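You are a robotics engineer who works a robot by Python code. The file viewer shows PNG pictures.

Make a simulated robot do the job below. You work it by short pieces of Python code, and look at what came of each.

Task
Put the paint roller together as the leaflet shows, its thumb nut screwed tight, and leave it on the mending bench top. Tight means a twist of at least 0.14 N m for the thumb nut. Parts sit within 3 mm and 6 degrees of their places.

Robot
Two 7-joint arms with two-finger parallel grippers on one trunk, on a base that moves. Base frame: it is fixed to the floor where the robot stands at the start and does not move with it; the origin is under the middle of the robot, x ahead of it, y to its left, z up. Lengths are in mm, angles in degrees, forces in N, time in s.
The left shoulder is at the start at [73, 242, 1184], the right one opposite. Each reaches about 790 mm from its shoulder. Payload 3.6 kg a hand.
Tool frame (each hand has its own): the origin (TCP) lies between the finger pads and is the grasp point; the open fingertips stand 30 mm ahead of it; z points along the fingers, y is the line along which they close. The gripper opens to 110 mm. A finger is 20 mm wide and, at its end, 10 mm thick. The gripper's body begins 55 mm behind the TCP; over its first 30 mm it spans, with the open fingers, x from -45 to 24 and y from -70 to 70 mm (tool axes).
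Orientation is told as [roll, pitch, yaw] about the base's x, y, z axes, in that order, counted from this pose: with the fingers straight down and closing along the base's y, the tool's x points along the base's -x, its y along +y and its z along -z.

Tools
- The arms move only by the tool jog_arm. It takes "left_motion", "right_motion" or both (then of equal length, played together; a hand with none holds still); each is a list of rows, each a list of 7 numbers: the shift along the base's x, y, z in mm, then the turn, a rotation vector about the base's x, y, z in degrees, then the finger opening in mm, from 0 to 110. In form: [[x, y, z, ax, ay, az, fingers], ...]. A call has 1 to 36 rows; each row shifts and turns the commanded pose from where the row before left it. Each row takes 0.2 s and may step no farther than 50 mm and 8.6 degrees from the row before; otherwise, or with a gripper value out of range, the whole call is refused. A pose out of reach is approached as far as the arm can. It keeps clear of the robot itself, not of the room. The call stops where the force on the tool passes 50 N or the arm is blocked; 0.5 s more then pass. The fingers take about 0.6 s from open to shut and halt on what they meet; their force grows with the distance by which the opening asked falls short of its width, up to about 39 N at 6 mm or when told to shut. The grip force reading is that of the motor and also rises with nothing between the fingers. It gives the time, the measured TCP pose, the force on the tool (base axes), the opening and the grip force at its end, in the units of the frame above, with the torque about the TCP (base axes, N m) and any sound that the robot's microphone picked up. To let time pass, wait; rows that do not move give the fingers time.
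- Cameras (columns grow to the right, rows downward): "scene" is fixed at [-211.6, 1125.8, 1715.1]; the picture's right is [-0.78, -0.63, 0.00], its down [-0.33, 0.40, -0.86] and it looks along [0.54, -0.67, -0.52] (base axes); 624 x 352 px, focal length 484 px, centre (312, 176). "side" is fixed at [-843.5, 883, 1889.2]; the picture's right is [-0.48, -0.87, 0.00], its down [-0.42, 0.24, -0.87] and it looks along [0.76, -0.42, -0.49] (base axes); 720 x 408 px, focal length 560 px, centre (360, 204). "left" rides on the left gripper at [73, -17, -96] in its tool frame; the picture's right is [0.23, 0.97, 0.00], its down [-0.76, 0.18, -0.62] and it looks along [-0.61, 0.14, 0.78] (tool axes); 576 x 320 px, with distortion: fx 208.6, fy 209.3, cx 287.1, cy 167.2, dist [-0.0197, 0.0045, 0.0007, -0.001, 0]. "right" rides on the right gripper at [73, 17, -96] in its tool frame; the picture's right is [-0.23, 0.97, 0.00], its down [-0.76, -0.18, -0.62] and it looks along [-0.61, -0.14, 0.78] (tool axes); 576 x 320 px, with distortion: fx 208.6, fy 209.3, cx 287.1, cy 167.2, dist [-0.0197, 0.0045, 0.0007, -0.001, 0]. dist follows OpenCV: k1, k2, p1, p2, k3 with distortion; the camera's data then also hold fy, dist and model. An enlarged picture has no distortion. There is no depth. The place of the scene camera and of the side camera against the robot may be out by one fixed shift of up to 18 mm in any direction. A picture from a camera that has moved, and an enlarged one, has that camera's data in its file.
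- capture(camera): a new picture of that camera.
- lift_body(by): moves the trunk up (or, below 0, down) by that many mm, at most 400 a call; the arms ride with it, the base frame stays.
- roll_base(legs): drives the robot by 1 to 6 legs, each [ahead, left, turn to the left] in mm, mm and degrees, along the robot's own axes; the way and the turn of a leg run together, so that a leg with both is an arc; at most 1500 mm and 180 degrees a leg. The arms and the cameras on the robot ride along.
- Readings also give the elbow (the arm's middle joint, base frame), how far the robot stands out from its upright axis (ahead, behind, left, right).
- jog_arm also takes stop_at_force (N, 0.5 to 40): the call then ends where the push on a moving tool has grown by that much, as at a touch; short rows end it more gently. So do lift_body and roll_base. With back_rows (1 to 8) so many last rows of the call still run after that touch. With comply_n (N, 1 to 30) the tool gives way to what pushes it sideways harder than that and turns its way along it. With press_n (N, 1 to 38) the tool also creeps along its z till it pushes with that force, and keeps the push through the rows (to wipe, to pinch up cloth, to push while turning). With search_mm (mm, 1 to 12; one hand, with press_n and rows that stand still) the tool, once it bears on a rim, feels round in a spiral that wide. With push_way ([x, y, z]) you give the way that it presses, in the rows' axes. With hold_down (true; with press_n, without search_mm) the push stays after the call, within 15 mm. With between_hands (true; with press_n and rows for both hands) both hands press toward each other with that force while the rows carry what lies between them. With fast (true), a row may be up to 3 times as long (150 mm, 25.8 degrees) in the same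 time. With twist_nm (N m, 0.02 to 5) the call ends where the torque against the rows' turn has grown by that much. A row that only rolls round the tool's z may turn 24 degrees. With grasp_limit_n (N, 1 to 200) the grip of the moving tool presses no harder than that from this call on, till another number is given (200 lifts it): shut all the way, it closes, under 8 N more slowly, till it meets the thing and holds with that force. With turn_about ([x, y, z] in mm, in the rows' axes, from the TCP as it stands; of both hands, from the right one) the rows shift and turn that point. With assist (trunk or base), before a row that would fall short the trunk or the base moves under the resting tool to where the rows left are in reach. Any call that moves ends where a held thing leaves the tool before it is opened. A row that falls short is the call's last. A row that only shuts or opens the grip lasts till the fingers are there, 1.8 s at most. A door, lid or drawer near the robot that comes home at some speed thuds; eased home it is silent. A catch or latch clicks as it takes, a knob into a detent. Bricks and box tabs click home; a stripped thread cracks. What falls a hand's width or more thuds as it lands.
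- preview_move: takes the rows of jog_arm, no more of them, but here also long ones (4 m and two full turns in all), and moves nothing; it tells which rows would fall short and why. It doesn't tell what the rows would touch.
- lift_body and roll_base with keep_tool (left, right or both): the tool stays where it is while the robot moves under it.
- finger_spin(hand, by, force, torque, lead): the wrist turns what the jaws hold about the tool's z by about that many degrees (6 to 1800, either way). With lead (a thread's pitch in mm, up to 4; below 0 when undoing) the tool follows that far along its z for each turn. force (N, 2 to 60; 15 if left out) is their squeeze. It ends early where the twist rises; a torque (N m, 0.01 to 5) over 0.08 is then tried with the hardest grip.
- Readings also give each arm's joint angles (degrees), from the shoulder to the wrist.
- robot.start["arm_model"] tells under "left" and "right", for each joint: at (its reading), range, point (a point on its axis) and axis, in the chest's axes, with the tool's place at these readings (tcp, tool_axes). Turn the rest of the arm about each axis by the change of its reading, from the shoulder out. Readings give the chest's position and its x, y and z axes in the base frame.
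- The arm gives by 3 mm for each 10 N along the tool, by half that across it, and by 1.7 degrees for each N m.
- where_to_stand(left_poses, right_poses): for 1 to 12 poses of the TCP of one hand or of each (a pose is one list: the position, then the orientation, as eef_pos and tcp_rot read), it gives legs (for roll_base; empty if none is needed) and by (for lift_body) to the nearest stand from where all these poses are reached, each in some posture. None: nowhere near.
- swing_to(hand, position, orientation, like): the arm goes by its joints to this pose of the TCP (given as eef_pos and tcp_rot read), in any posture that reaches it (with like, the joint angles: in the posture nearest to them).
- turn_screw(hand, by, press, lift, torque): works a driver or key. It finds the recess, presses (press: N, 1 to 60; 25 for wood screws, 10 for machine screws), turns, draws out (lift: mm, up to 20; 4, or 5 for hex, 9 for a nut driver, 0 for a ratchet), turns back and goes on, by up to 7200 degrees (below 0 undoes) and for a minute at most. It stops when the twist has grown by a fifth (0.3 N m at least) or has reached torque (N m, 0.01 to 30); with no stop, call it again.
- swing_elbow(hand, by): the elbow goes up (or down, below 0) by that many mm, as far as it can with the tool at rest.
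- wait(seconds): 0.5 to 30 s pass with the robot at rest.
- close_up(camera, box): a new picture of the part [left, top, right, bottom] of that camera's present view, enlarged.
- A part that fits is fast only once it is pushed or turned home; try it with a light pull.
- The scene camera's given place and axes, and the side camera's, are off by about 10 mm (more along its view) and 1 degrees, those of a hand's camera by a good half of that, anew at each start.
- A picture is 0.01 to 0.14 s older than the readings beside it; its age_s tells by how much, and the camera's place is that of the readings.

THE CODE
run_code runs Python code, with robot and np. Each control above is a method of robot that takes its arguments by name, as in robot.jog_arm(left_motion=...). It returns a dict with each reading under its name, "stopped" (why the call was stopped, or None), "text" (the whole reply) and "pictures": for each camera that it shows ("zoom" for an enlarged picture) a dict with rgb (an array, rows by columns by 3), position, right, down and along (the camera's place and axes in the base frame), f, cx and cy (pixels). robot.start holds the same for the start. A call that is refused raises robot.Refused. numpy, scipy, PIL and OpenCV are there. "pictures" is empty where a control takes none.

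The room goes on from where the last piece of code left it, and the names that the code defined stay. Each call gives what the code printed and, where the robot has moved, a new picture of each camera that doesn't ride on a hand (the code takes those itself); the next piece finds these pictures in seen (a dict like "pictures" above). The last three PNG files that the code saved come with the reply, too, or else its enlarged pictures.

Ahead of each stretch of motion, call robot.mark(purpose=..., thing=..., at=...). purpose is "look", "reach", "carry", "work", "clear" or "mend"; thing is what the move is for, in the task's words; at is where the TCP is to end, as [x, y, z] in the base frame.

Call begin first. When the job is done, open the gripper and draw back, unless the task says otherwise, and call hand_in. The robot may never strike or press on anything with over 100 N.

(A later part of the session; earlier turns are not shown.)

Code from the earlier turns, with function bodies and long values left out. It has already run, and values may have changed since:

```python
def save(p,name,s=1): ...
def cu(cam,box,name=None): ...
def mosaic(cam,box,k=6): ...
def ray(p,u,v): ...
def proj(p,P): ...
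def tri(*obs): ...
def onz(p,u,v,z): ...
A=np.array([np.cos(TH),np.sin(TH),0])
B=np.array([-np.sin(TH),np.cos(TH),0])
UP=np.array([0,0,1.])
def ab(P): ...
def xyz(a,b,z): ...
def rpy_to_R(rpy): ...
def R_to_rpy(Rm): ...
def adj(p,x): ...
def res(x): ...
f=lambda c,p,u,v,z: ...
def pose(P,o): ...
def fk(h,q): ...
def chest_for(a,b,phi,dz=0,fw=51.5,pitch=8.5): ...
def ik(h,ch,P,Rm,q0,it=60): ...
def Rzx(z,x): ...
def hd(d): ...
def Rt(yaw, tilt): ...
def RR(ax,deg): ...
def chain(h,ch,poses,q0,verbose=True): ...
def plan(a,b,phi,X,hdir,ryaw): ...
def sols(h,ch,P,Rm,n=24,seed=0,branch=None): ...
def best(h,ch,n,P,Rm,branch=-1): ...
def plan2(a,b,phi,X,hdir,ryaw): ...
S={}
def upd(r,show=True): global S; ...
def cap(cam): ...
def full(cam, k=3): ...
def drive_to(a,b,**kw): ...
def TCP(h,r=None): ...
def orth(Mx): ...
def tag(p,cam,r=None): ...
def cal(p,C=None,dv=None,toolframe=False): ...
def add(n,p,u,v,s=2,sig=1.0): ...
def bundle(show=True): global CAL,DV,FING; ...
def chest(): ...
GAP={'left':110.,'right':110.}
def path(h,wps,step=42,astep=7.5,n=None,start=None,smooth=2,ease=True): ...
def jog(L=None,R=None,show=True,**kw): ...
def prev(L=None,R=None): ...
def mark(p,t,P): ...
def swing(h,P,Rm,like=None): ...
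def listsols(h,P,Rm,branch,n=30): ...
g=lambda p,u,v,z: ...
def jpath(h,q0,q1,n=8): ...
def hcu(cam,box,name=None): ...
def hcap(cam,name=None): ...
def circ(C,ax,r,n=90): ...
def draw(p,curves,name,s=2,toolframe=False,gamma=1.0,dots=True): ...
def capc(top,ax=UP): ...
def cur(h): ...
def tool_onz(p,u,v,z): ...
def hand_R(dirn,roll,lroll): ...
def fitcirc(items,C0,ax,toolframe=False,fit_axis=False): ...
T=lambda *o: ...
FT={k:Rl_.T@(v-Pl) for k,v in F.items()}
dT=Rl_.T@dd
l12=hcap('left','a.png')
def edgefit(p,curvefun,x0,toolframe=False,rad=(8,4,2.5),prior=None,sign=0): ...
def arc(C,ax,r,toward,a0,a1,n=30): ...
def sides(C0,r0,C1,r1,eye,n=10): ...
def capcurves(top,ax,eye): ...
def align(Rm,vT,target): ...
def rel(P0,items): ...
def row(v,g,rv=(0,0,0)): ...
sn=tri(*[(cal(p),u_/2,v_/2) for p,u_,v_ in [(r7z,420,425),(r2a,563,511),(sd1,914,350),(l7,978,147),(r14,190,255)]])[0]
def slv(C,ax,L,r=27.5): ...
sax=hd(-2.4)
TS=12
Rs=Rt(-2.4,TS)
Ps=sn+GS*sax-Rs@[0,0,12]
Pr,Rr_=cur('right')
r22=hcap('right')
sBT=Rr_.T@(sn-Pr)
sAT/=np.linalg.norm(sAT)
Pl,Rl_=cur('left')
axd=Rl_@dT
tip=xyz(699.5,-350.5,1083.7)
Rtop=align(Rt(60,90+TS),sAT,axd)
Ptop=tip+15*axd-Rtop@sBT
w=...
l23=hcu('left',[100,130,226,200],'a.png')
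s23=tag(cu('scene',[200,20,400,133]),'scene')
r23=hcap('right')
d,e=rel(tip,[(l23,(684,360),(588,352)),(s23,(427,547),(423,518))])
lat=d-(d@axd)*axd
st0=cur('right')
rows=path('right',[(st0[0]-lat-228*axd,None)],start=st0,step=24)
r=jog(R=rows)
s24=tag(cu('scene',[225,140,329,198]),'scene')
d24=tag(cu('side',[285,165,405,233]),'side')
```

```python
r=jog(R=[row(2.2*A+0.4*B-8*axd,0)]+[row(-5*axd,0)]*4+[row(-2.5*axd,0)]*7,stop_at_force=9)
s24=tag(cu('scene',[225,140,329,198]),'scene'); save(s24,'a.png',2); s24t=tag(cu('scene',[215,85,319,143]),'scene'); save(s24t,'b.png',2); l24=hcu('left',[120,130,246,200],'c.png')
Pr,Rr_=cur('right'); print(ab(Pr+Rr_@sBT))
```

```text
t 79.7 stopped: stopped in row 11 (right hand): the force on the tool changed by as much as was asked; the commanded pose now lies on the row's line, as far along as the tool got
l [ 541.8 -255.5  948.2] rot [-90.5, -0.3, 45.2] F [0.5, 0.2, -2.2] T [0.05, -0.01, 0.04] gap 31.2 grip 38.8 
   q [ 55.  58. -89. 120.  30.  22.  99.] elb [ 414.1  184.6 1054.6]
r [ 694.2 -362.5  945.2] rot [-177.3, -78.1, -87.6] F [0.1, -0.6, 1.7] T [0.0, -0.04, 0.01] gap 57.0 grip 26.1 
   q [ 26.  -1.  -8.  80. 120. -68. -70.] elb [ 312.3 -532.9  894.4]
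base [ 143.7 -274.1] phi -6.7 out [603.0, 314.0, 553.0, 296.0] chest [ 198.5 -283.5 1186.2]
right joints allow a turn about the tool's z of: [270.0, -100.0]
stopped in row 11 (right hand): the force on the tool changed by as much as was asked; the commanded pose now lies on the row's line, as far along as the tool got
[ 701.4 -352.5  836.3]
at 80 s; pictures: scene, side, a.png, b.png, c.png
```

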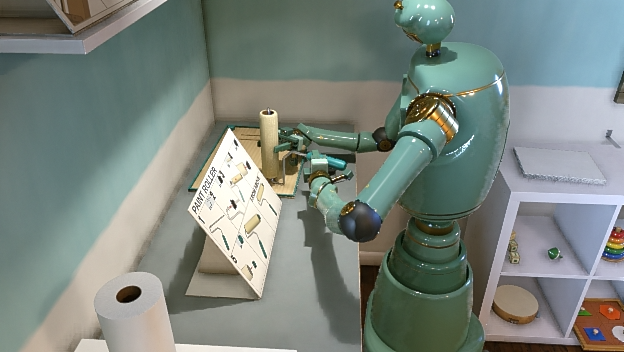

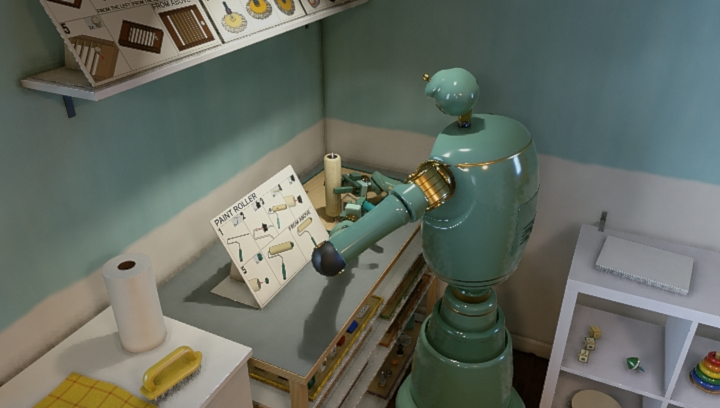

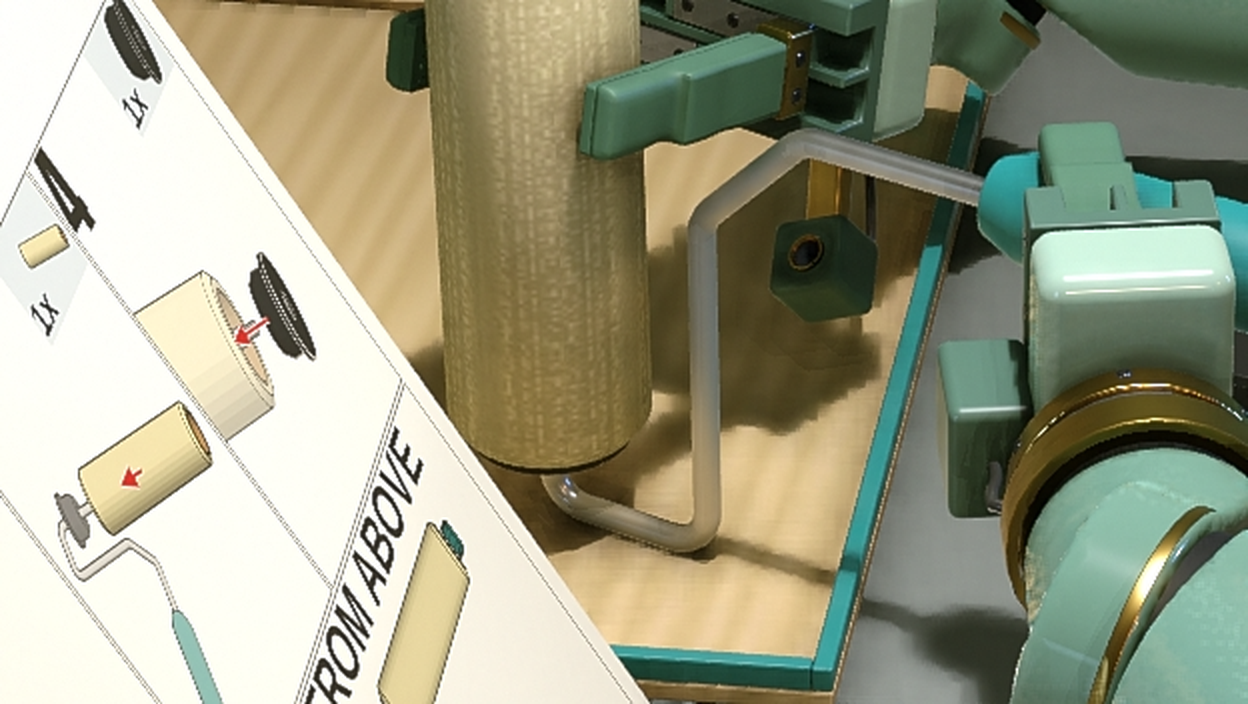

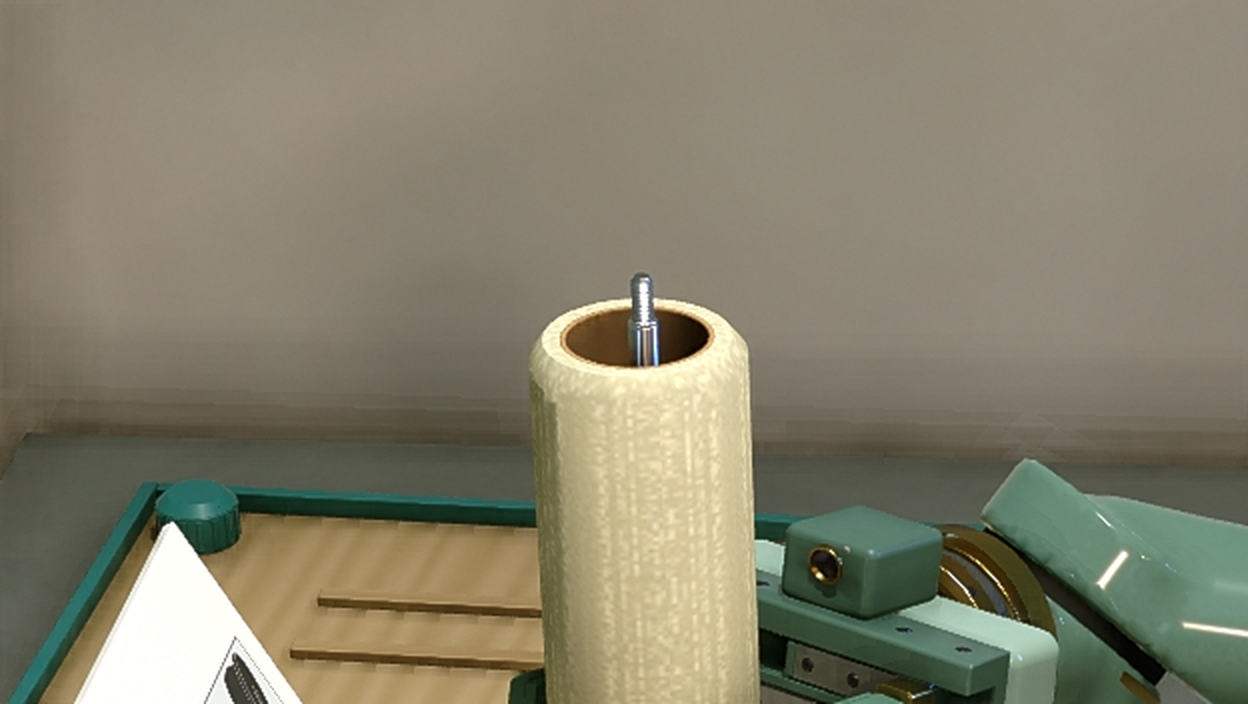

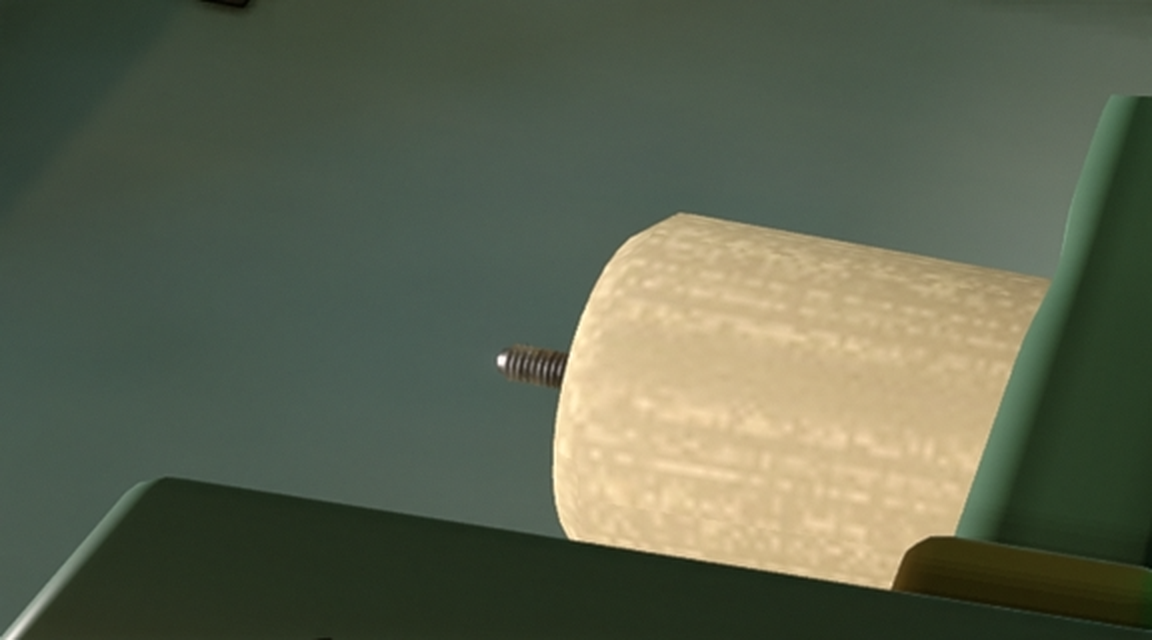

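```python
Rc2=Rt(15,0); P2pre=xyz(501,-435,895)
w=[(Pr-62*hd(60)+[0,0,5],Rr_,72),(xyz(610,-455,985),Rt(42,62),68),(xyz(530,-445,945),Rt(24,22),62),(P2pre,Rc2,60)]
GAP['right']=72; rows2=path('right',w,start=(Pr,Rr_),smooth=1,step=30); print(len(rows2)); prev(R=rows2)
Ptip=tip+[0,0,60]
W=[(str(i),)+x[:2] for i,x in enumerate(w)]+[('grip',xyz(501,-435,848),Rc2),('up',xyz(520,-445,960),Rc2),('up2',xyz(600,-430,1120),Rc2),('tip',Ptip,Rc2),('in',Ptip-[0,0,50],Rc2)]
chain('right',chest(),W,S['right_joint angles'])
print('parked',T((l12,837,93)),ab(onz(cal(l12),837/2,93/2,824)))
```

```text
18
every row is in reach
r 0        True 0 [ 21.   6.  -6.  88. 125. -71. -66.] elbow [ 283. -567.  888.]
r 1        True 0 [ 23.  31. -18. 127.  72. -75.  13.] elbow [ 267. -687.  926.]
r 2        True 0 [  46.   33.  -46.  134.   95. -135.   88.] elbow [ 351. -698.  977.]
r 3        True 0 [  56.   31.  -63.  123.  115. -142.  111.] elbow [ 386. -687. 1002.]
r grip     True 0 [  45.   28.  -59.  119.  103. -140.  102.] elbow [ 355. -673.  962.]
r up       True 0 [  68.   32.  -63.  122.  130. -144.  116.] elbow [ 417. -698. 1055.]
r up2      True 0 [  99.   24.  -67.   97.  154. -148.  112.] elbow [ 470. -663. 1197.]
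r tip      True 0 [ 102.   -2.  -61.   54.  141. -155.   99.] elbow [ 500. -525. 1217.]
r in       True 0 [  93.   -1.  -57.   60.  133. -154.   98.] elbow [ 502. -530. 1172.]
parked (array([ 485.1, -365.1,  865.7]), [0.0]) [ 499.7 -438.5  824. ]
at 80 s; pictures: scene, side
```

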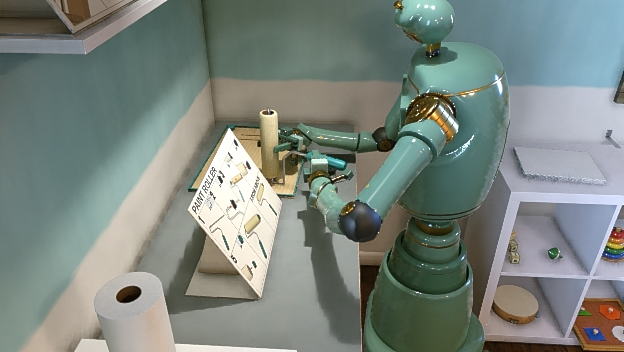

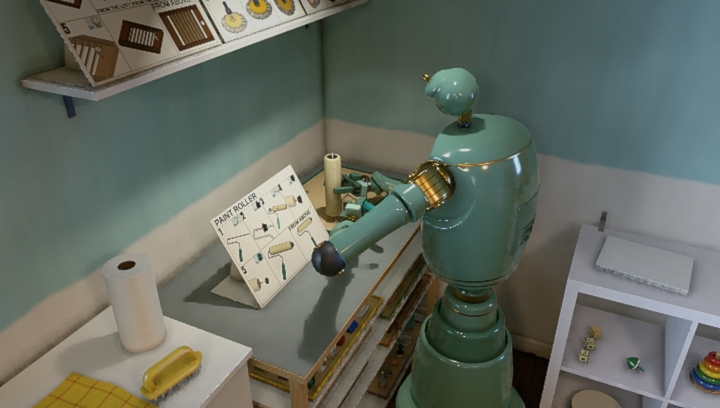

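```python
Rc2=Rt(30,0); P2pre=xyz(500,-436,890)
w=[(Pr-62*hd(60)+[0,0,3],Rr_,72),(xyz(603,-445,952),Rt(48,62),68),(xyz(530,-440,922),Rt(36,22),62),(P2pre,Rc2,60)]
GAP['right']=72; rows2=path('right',w,start=(Pr,Rr_),smooth=1,step=30); print(len(rows2)); prev(R=rows2)
mark('clear','sleeve',w[0][0])
r=jog(R=[[0,0,0,0,0,0,72]],show=False)
mark('reach','end cap',xyz(500,-436,848))
r=jog(R=rows2)
r25=hcu('right',[214,65,358,145],'a.png'); s25=tag(cu('scene',[280,140,384,198]),'scene'); save(s25,'b.png',2); s25t=tag(cu('scene',[215,85,319,143]),'scene'); save(s25t,'c.png',2); l25=hcu('left',[360,10,486,80])
```

```text
18
every row is in reach
t 84.3 stopped: None
l [ 541.6 -255.5  948.6] rot [-90.5, -0.3, 45.0] F [0.5, -0.3, -2.0] T [0.0, -0.04, 0.0] gap 31.2 grip 38.8 
   q [ 55.  58. -89. 120.  30.  22.  99.] elb [ 414.5  181.7 1050.8]
r [ 497.1 -436.5  887.9] rot [0.0, 0.2, 64.8] F [-0.5, -0.5, 0.0] T [0.05, -0.02, -0.01] gap 60.8 grip 0.2 
   q [  55.   32.  -64.  123.  112. -139.   95.] elb [ 382.  -690.6 1000.2]
base [ 143.7 -274.1] phi -6.7 out [429.0, 314.0, 553.0, 453.0] chest [ 198.8 -283.5 1186. ]
right joints allow a turn about the tool's z of: [80.0, -280.0]
at 84 s; pictures: scene, side, a.png, b.png, c.png
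```

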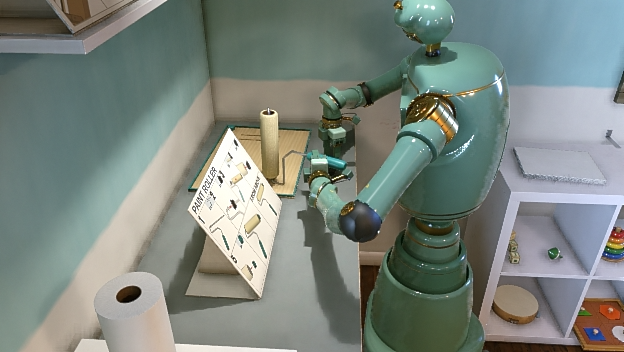

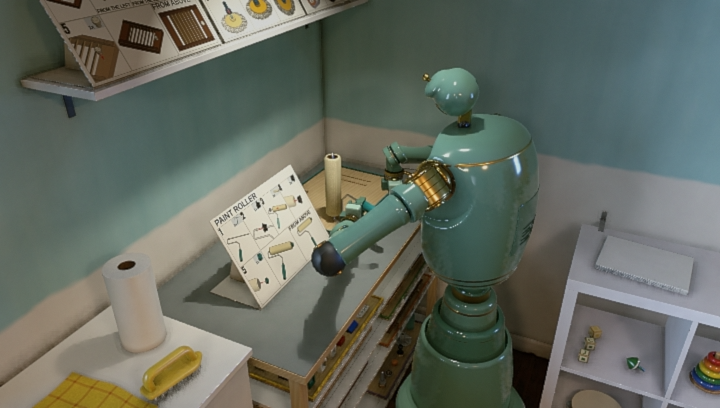

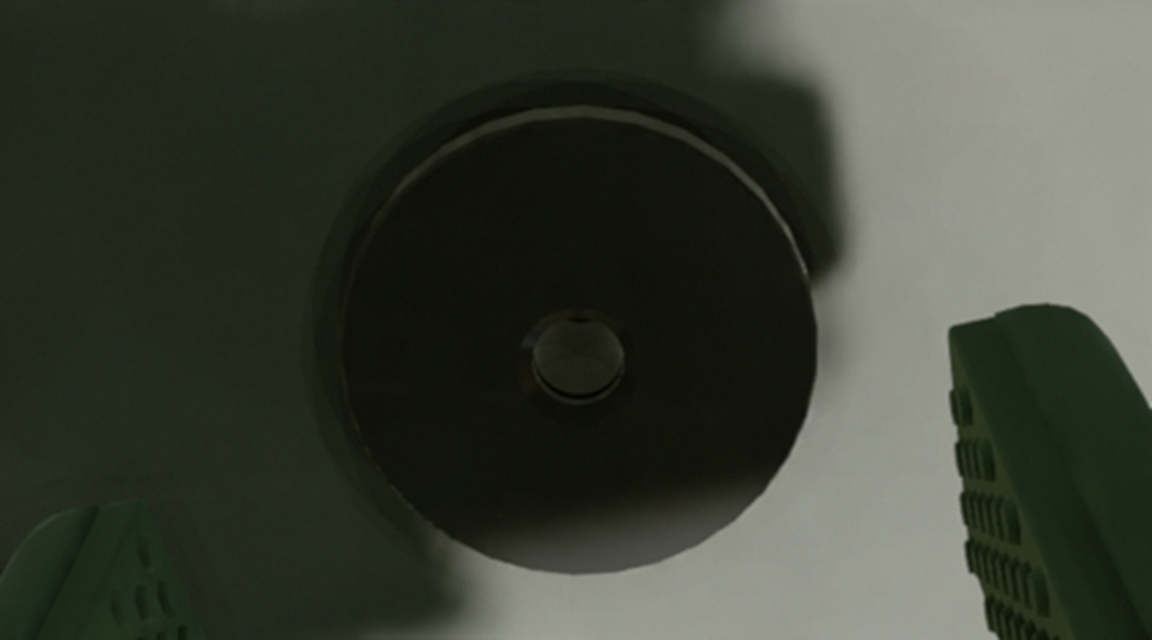

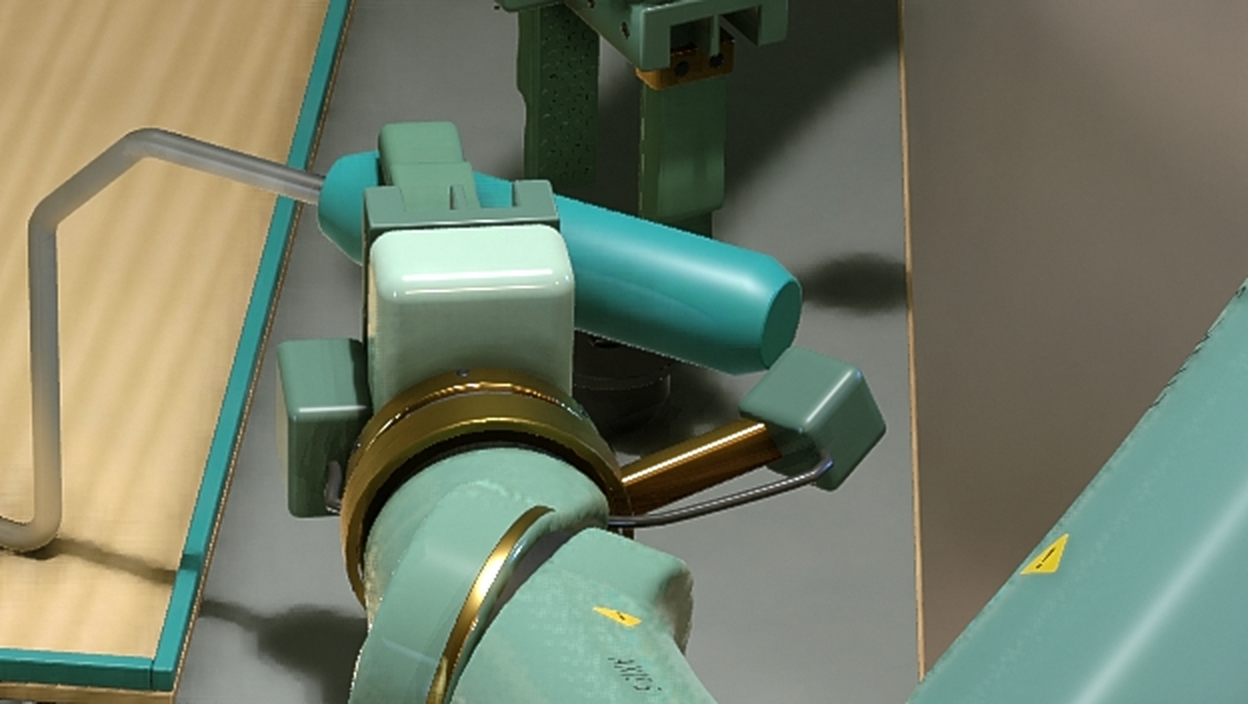

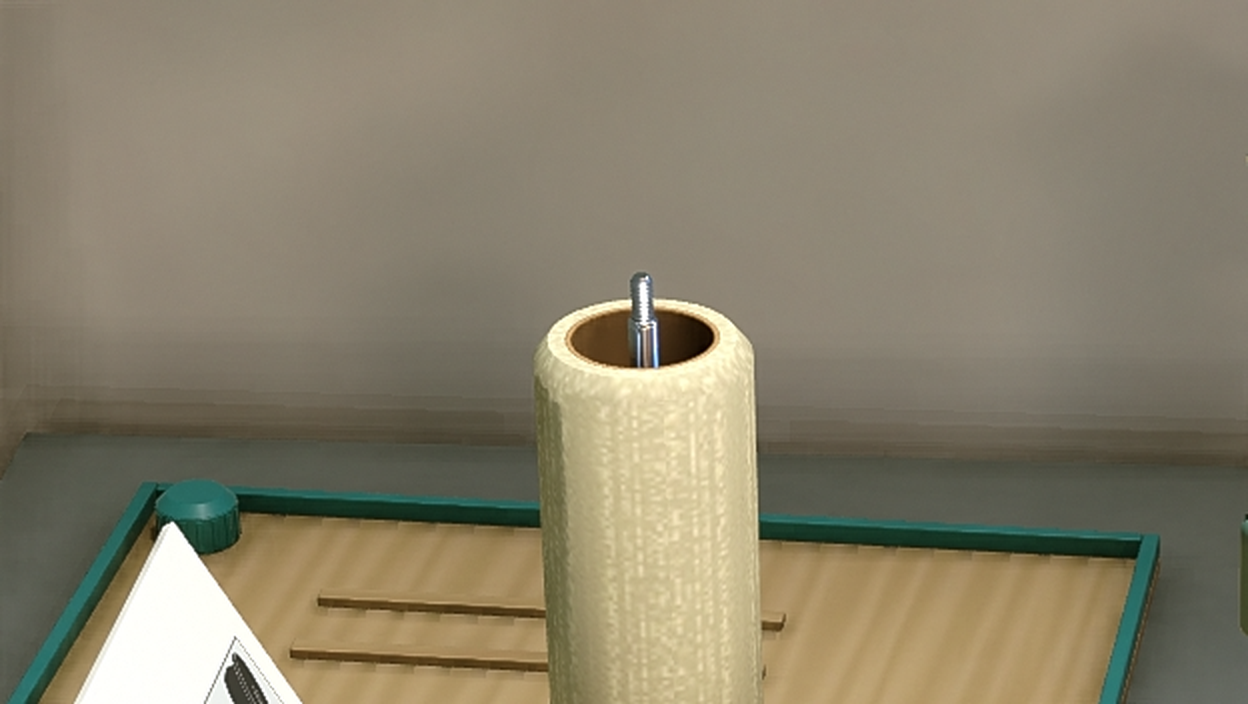

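```python
eye=cal(r25)['position']
def flc(C,ax,eye): 
    ax=np.array(ax,float); return [arc(C,ax,22.8,eye,85,275,50),arc(C,ax,22.8,eye,-55,55),arc(C-3.4*ax,ax,22.8,eye,-55,55)]
x0,_,e=fitcirc([(r25,0,22.8,[(343,350),(817,350),(580,573),(580,118),(400,497),(765,490)])],xyz(500,-436,824),UP); print(ab(x0),e)
x,e,n=edgefit(r25,lambda x:flc(x,UP,eye),x0,rad=(3,2)); print(ab(x),e,n); c2=x
draw(r25,flc(x,UP,eye)+[circ(x,UP,6)],'a.png',gamma=0.5); draw(l25,[circ(x,UP,22.8),circ(x,UP,6),circ(x-23.7*UP,UP,15)],'b.png',gamma=0.5)
```

```text
[ 499.  -435.2  823.6] [-0.7 -0.1 -0.4  0.2  0.9  0.1]
[ 498.9 -435.4  823.6] 0.4 109
at 84 s; pictures: a.png, b.png
```

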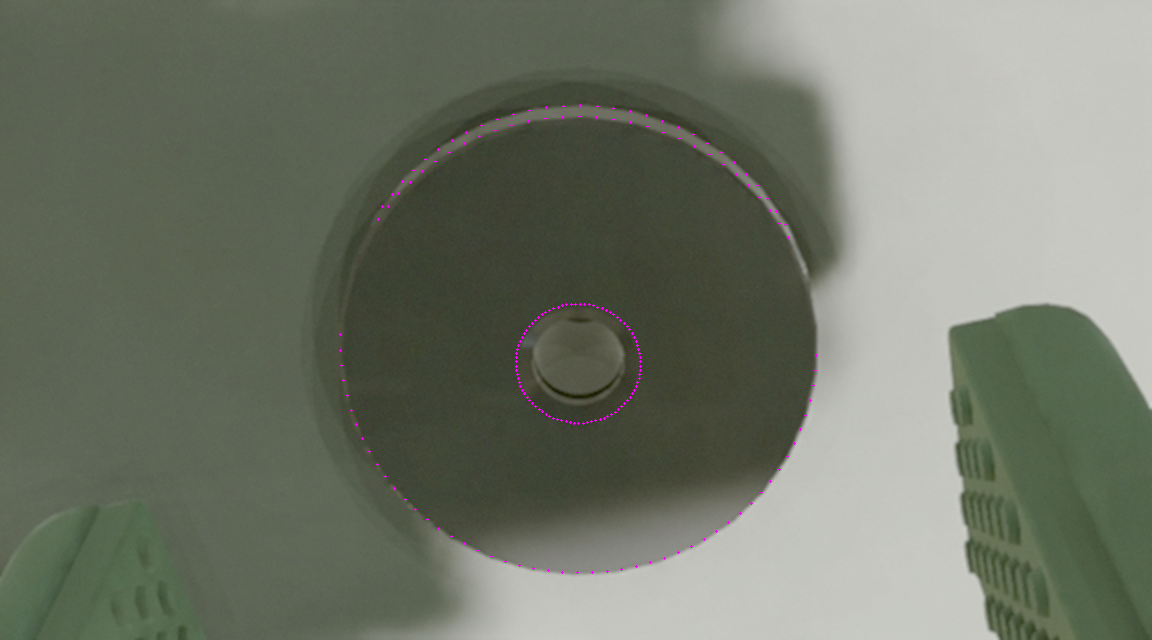

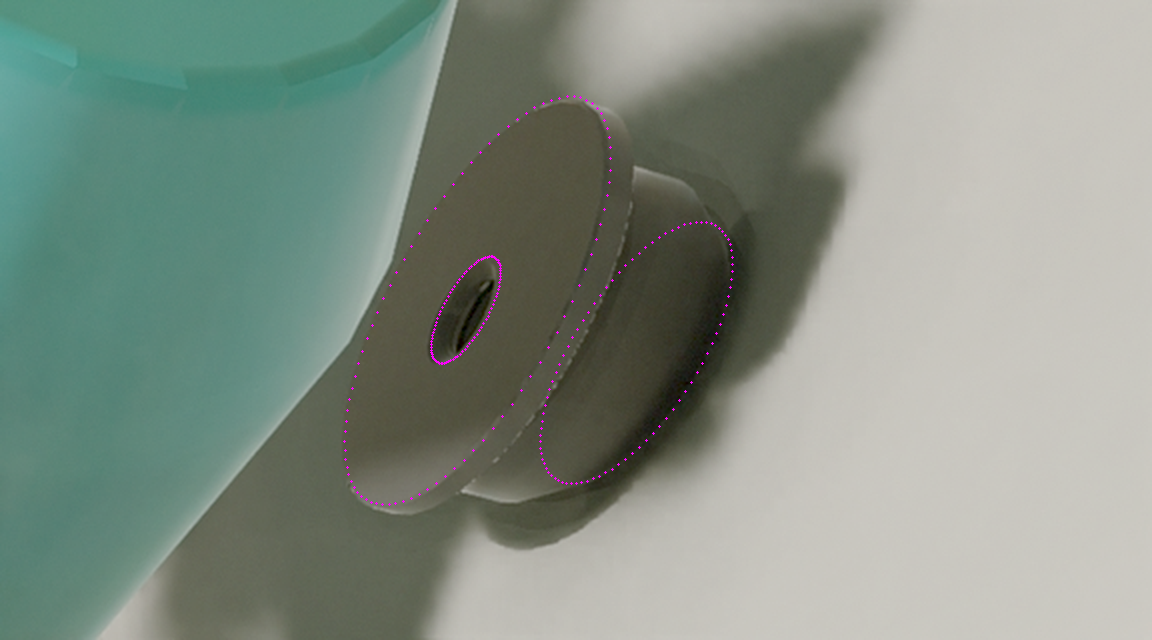

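```python
st0=cur('right'); P2=c2+[0,0,23]
mark('reach','end cap',P2)
r=jog(R=path('right',[(P2,Rc2,57)],start=st0,step=18),show=False); print(r['stopped'],ab(r['right_eef_pos']))
r=jog(R=[[0,0,0,0,0,0,0]],grasp_limit_n=24)
r26=hcu('right',[214,85,358,165]); eyeT=cal(r26,toolframe=True)['position']; Pr,Rr_=cur('right'); upT=Rr_.T@UP
x,e,n=edgefit(r26,lambda x:flc(x,upT,eyeT),Rr_.T@(c2-Pr),toolframe=True,rad=(14,6,3)); print(x,e,n); c2T=x; c2ax=upT
draw(r26,flc(x,upT,eyeT)+[circ(x,upT,6)],'a.png',gamma=0.5,toolframe=True); l26=hcu('left',[360,10,486,80],'b.png')
```

```text
None [ 499.9 -435.2  845.6]
t 87.0 stopped: None
l [ 541.5 -255.3  948.6] rot [-90.5, -0.3, 45.0] F [0.7, 0.1, -2.6] T [0.06, -0.04, -0.02] gap 31.2 grip 38.8 
   q [ 55.  58. -89. 119.  30.  22.  99.] elb [ 416.9  184.1 1052.7]
r [ 500.3 -435.3  845.7] rot [0.0, 0.2, 65.1] F [-0.3, -0.3, 2.4] T [0.01, -0.02, -0.05] gap 43.7 grip 22.1 
   q [  46.   29.  -60.  119.  102. -138.   86.] elb [ 359.3 -675.6  967.7]
base [ 143.7 -274.1] phi -6.7 out [430.0, 314.0, 553.0, 443.0] chest [ 198.2 -284.2 1187.4]
right joints allow a turn about the tool's z of: [90.0, -260.0]
[ 0.   -0.12 23.21] 0.41 99
at 87 s; pictures: scene, side, a.png, b.png
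```

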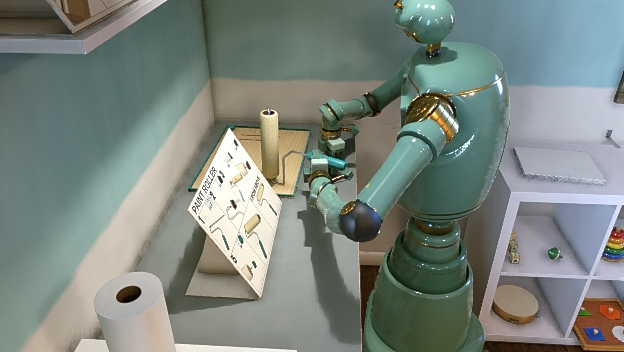

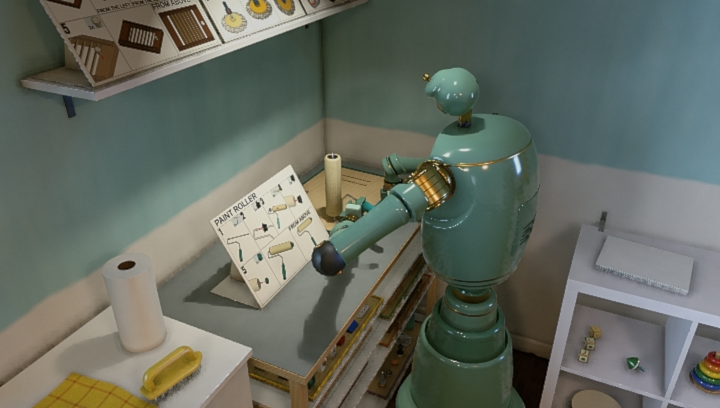

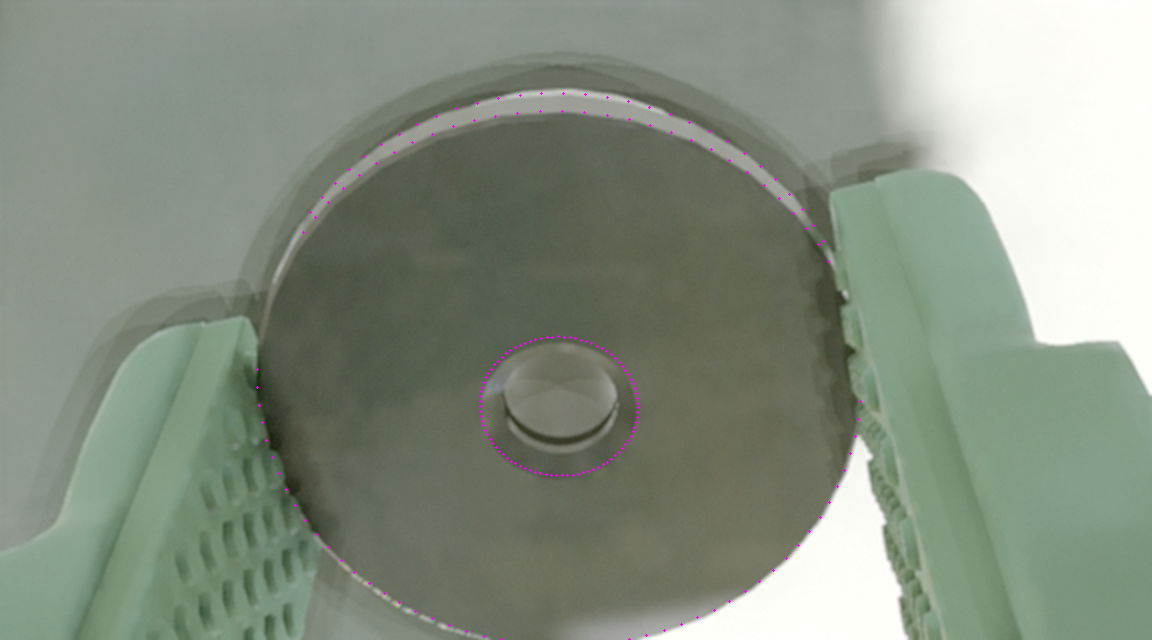

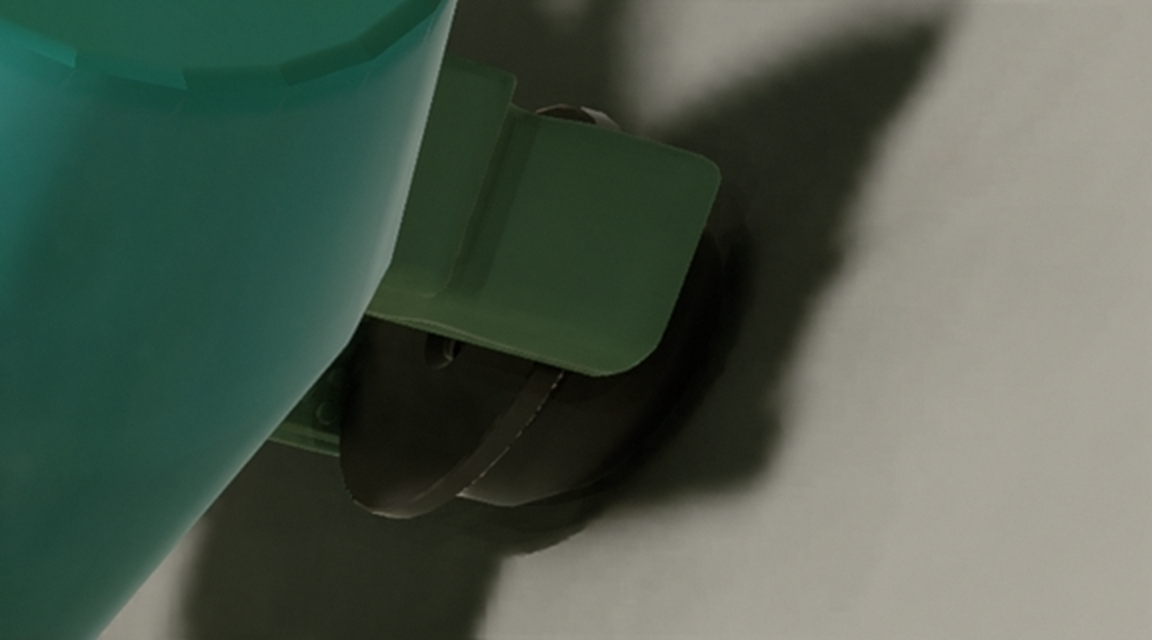

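```python
Pl,Rl_=cur('left'); axd=Rl_@dT; print(ab(Pl+Rl_@FT['tip']),axd); tip=xyz(699,-350.3,1083.7)
R2=align(Rt(25,0),c2ax,axd); b2T=c2T-23.7*c2ax; P2t=tip+10*axd-R2@b2T
w=[(Pr+[0,0,70],Rr_),(xyz(560,-440,1080),Rt(28,0)),(P2t-55*hd(35)+[0,0,6],Rt(26,0)),(P2t,R2)]
rows=path('right',w,start=(Pr,Rr_),step=36,smooth=1); prev(R=rows)
mark('carry','end cap',P2t)
r=jog(R=rows)
l27=hcu('left',[110,135,218,195],'a.png'); s27=tag(cu('scene',[215,75,319,133]),'scene'); save(s27,'b.png',2); r27=hcu('right',[196,45,376,180],'c.png'); d27=tag(cu('side',[275,115,395,183]),'side')
```

```text
[ 698.5 -349.6 1084.4] [-0.01  0.    1.  ]
every row is in reach
t 90.1 stopped: None
l [ 541.8 -255.5  948.7] rot [-90.5, -0.3, 45.0] F [0.3, -0.4, -1.6] T [0.02, -0.09, -0.06] gap 31.2 grip 39.3 
   q [ 56.  58. -88. 120.  30.  22. 100.] elb [ 414.3  184.8 1050.6]
r [ 699.  -349.6 1143. ] rot [-0.5, -0.3, 60.1] F [0.0, 0.7, 0.0] T [-0.02, -0.01, 0.02] gap 43.7 grip 23.2 
   q [ 107.    0.  -72.   56.  142. -142.   80.] elb [ 498.6 -538.3 1235.5]
base [ 143.7 -274.1] phi -6.7 out [612.0, 314.0, 554.0, 303.0] chest [ 199.5 -283.3 1185.7]
right joints allow a turn about the tool's z of: [120.0, -260.0]
at 90 s; pictures: scene, side, a.png, b.png, c.png
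```

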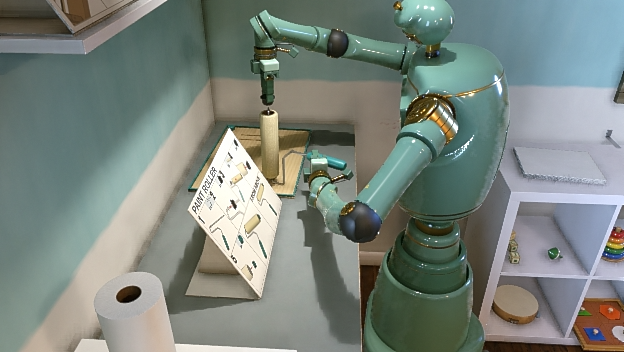

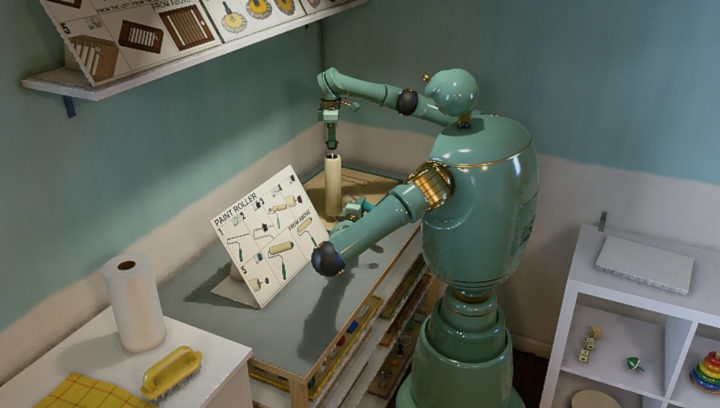

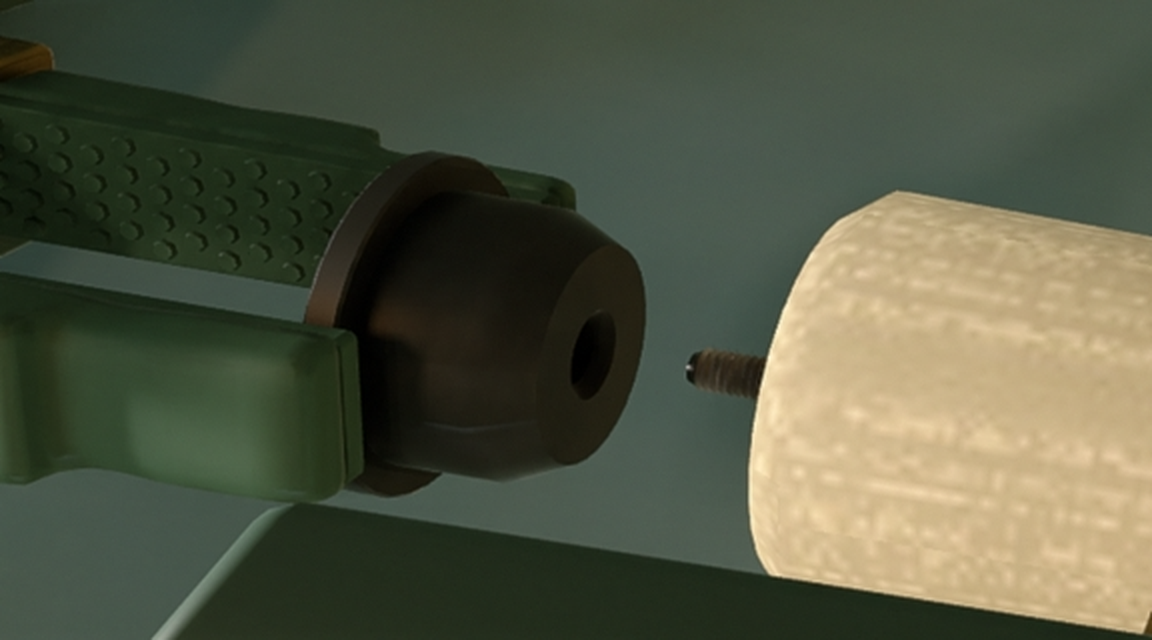

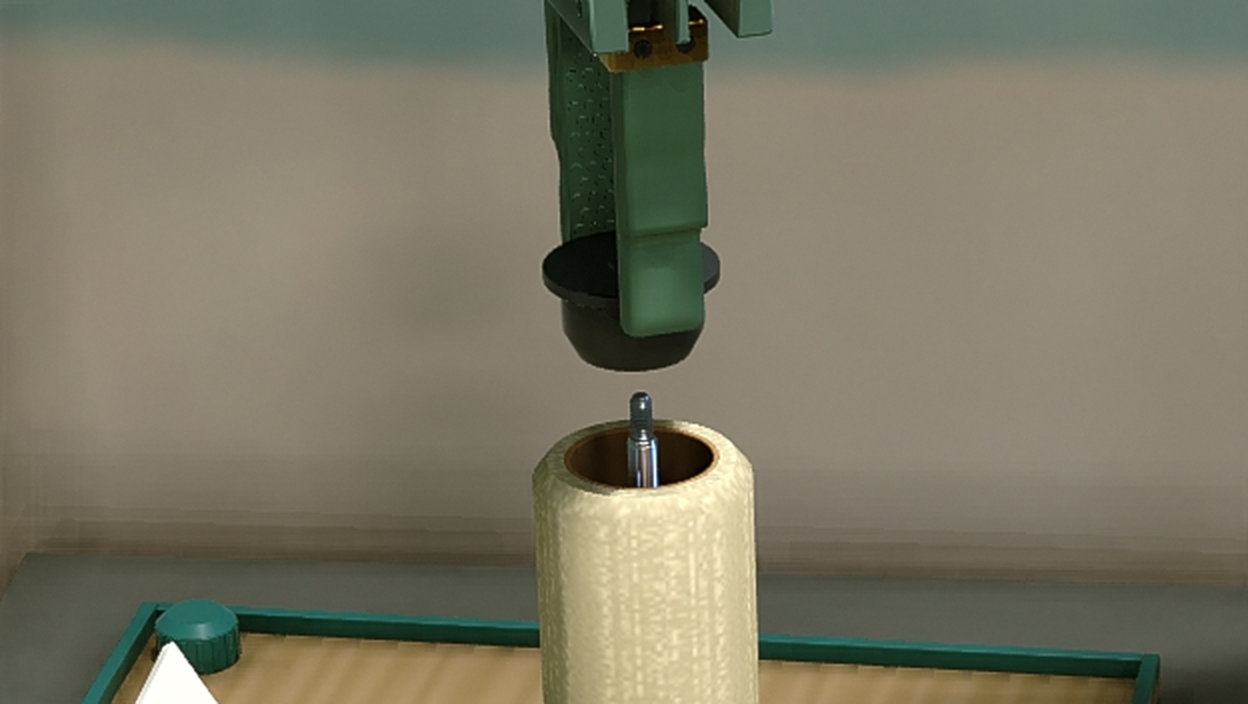

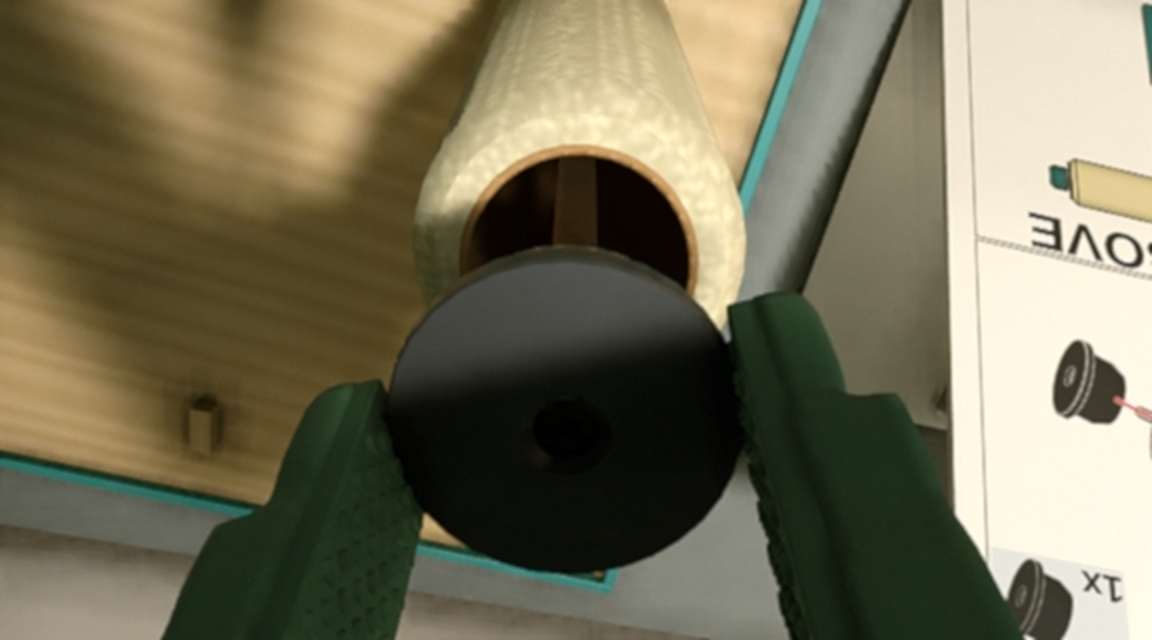

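```python
d,e=rel(tip,[(l27,(688,367),(593,354)),(s27,(641,395),(633.5,349))]); lat=d-(d@axd)*axd; print(ab(d),e,ab(lat))
mark('work','end cap',P2t-45*axd)
r=jog(R=[row(-lat-6*axd,0)]+[row(-4*axd,0)]*8+[row(-2.5*axd,0)]*6,stop_at_force=6)
l28=hcu('left',[120,135,228,195],'a.png'); s28=tag(cu('scene',[215,75,319,133]),'scene'); save(s28,'b.png',2); r28=hcu('right',[196,65,376,180],'c.png')
Pr,Rr_=cur('right'); print(ab(Pr+Rr_@c2T))
```

```text
[ 1.4 -0.5 12.7] [ 0.  0.  0. -0.] [ 1.5 -0.6  0. ]
t 93.7 stopped: stopped in row 15 (right hand): the force on the tool changed by as much as was asked; the commanded pose now lies on the row's line, as far along as the tool got
l [ 541.6 -255.   947.9] rot [-90.7, -0.3, 45.4] F [-1.0, -0.6, -2.5] T [0.06, -0.06, 0.02] gap 31.2 grip 38.8 
   q [ 55.  58. -88. 120.  30.  22.  99.] elb [ 410.3  183.7 1051.9]
r [ 696.4 -348.4 1096.7] rot [-0.9, -0.3, 60.1] F [0.2, -0.3, -0.6] T [-0.01, -0.01, 0.01] gap 43.7 grip 22.5 
   q [ 101.    2.  -72.   62.  134. -137.   78.] elb [ 501.5 -546.1 1204. ]
base [ 143.7 -274.1] phi -6.7 out [609.0, 314.0, 555.0, 304.0] chest [ 199.6 -283.1 1185.6]
right joints allow a turn about the tool's z of: [120.0, -270.0]
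stopped in row 15 (right hand): the force on the tool changed by as much as was asked; the commanded pose now lies on the row's line, as far along as the tool got
[ 697.8 -348.9 1073.3]
at 94 s; pictures: scene, side, a.png, b.png, c.png
```

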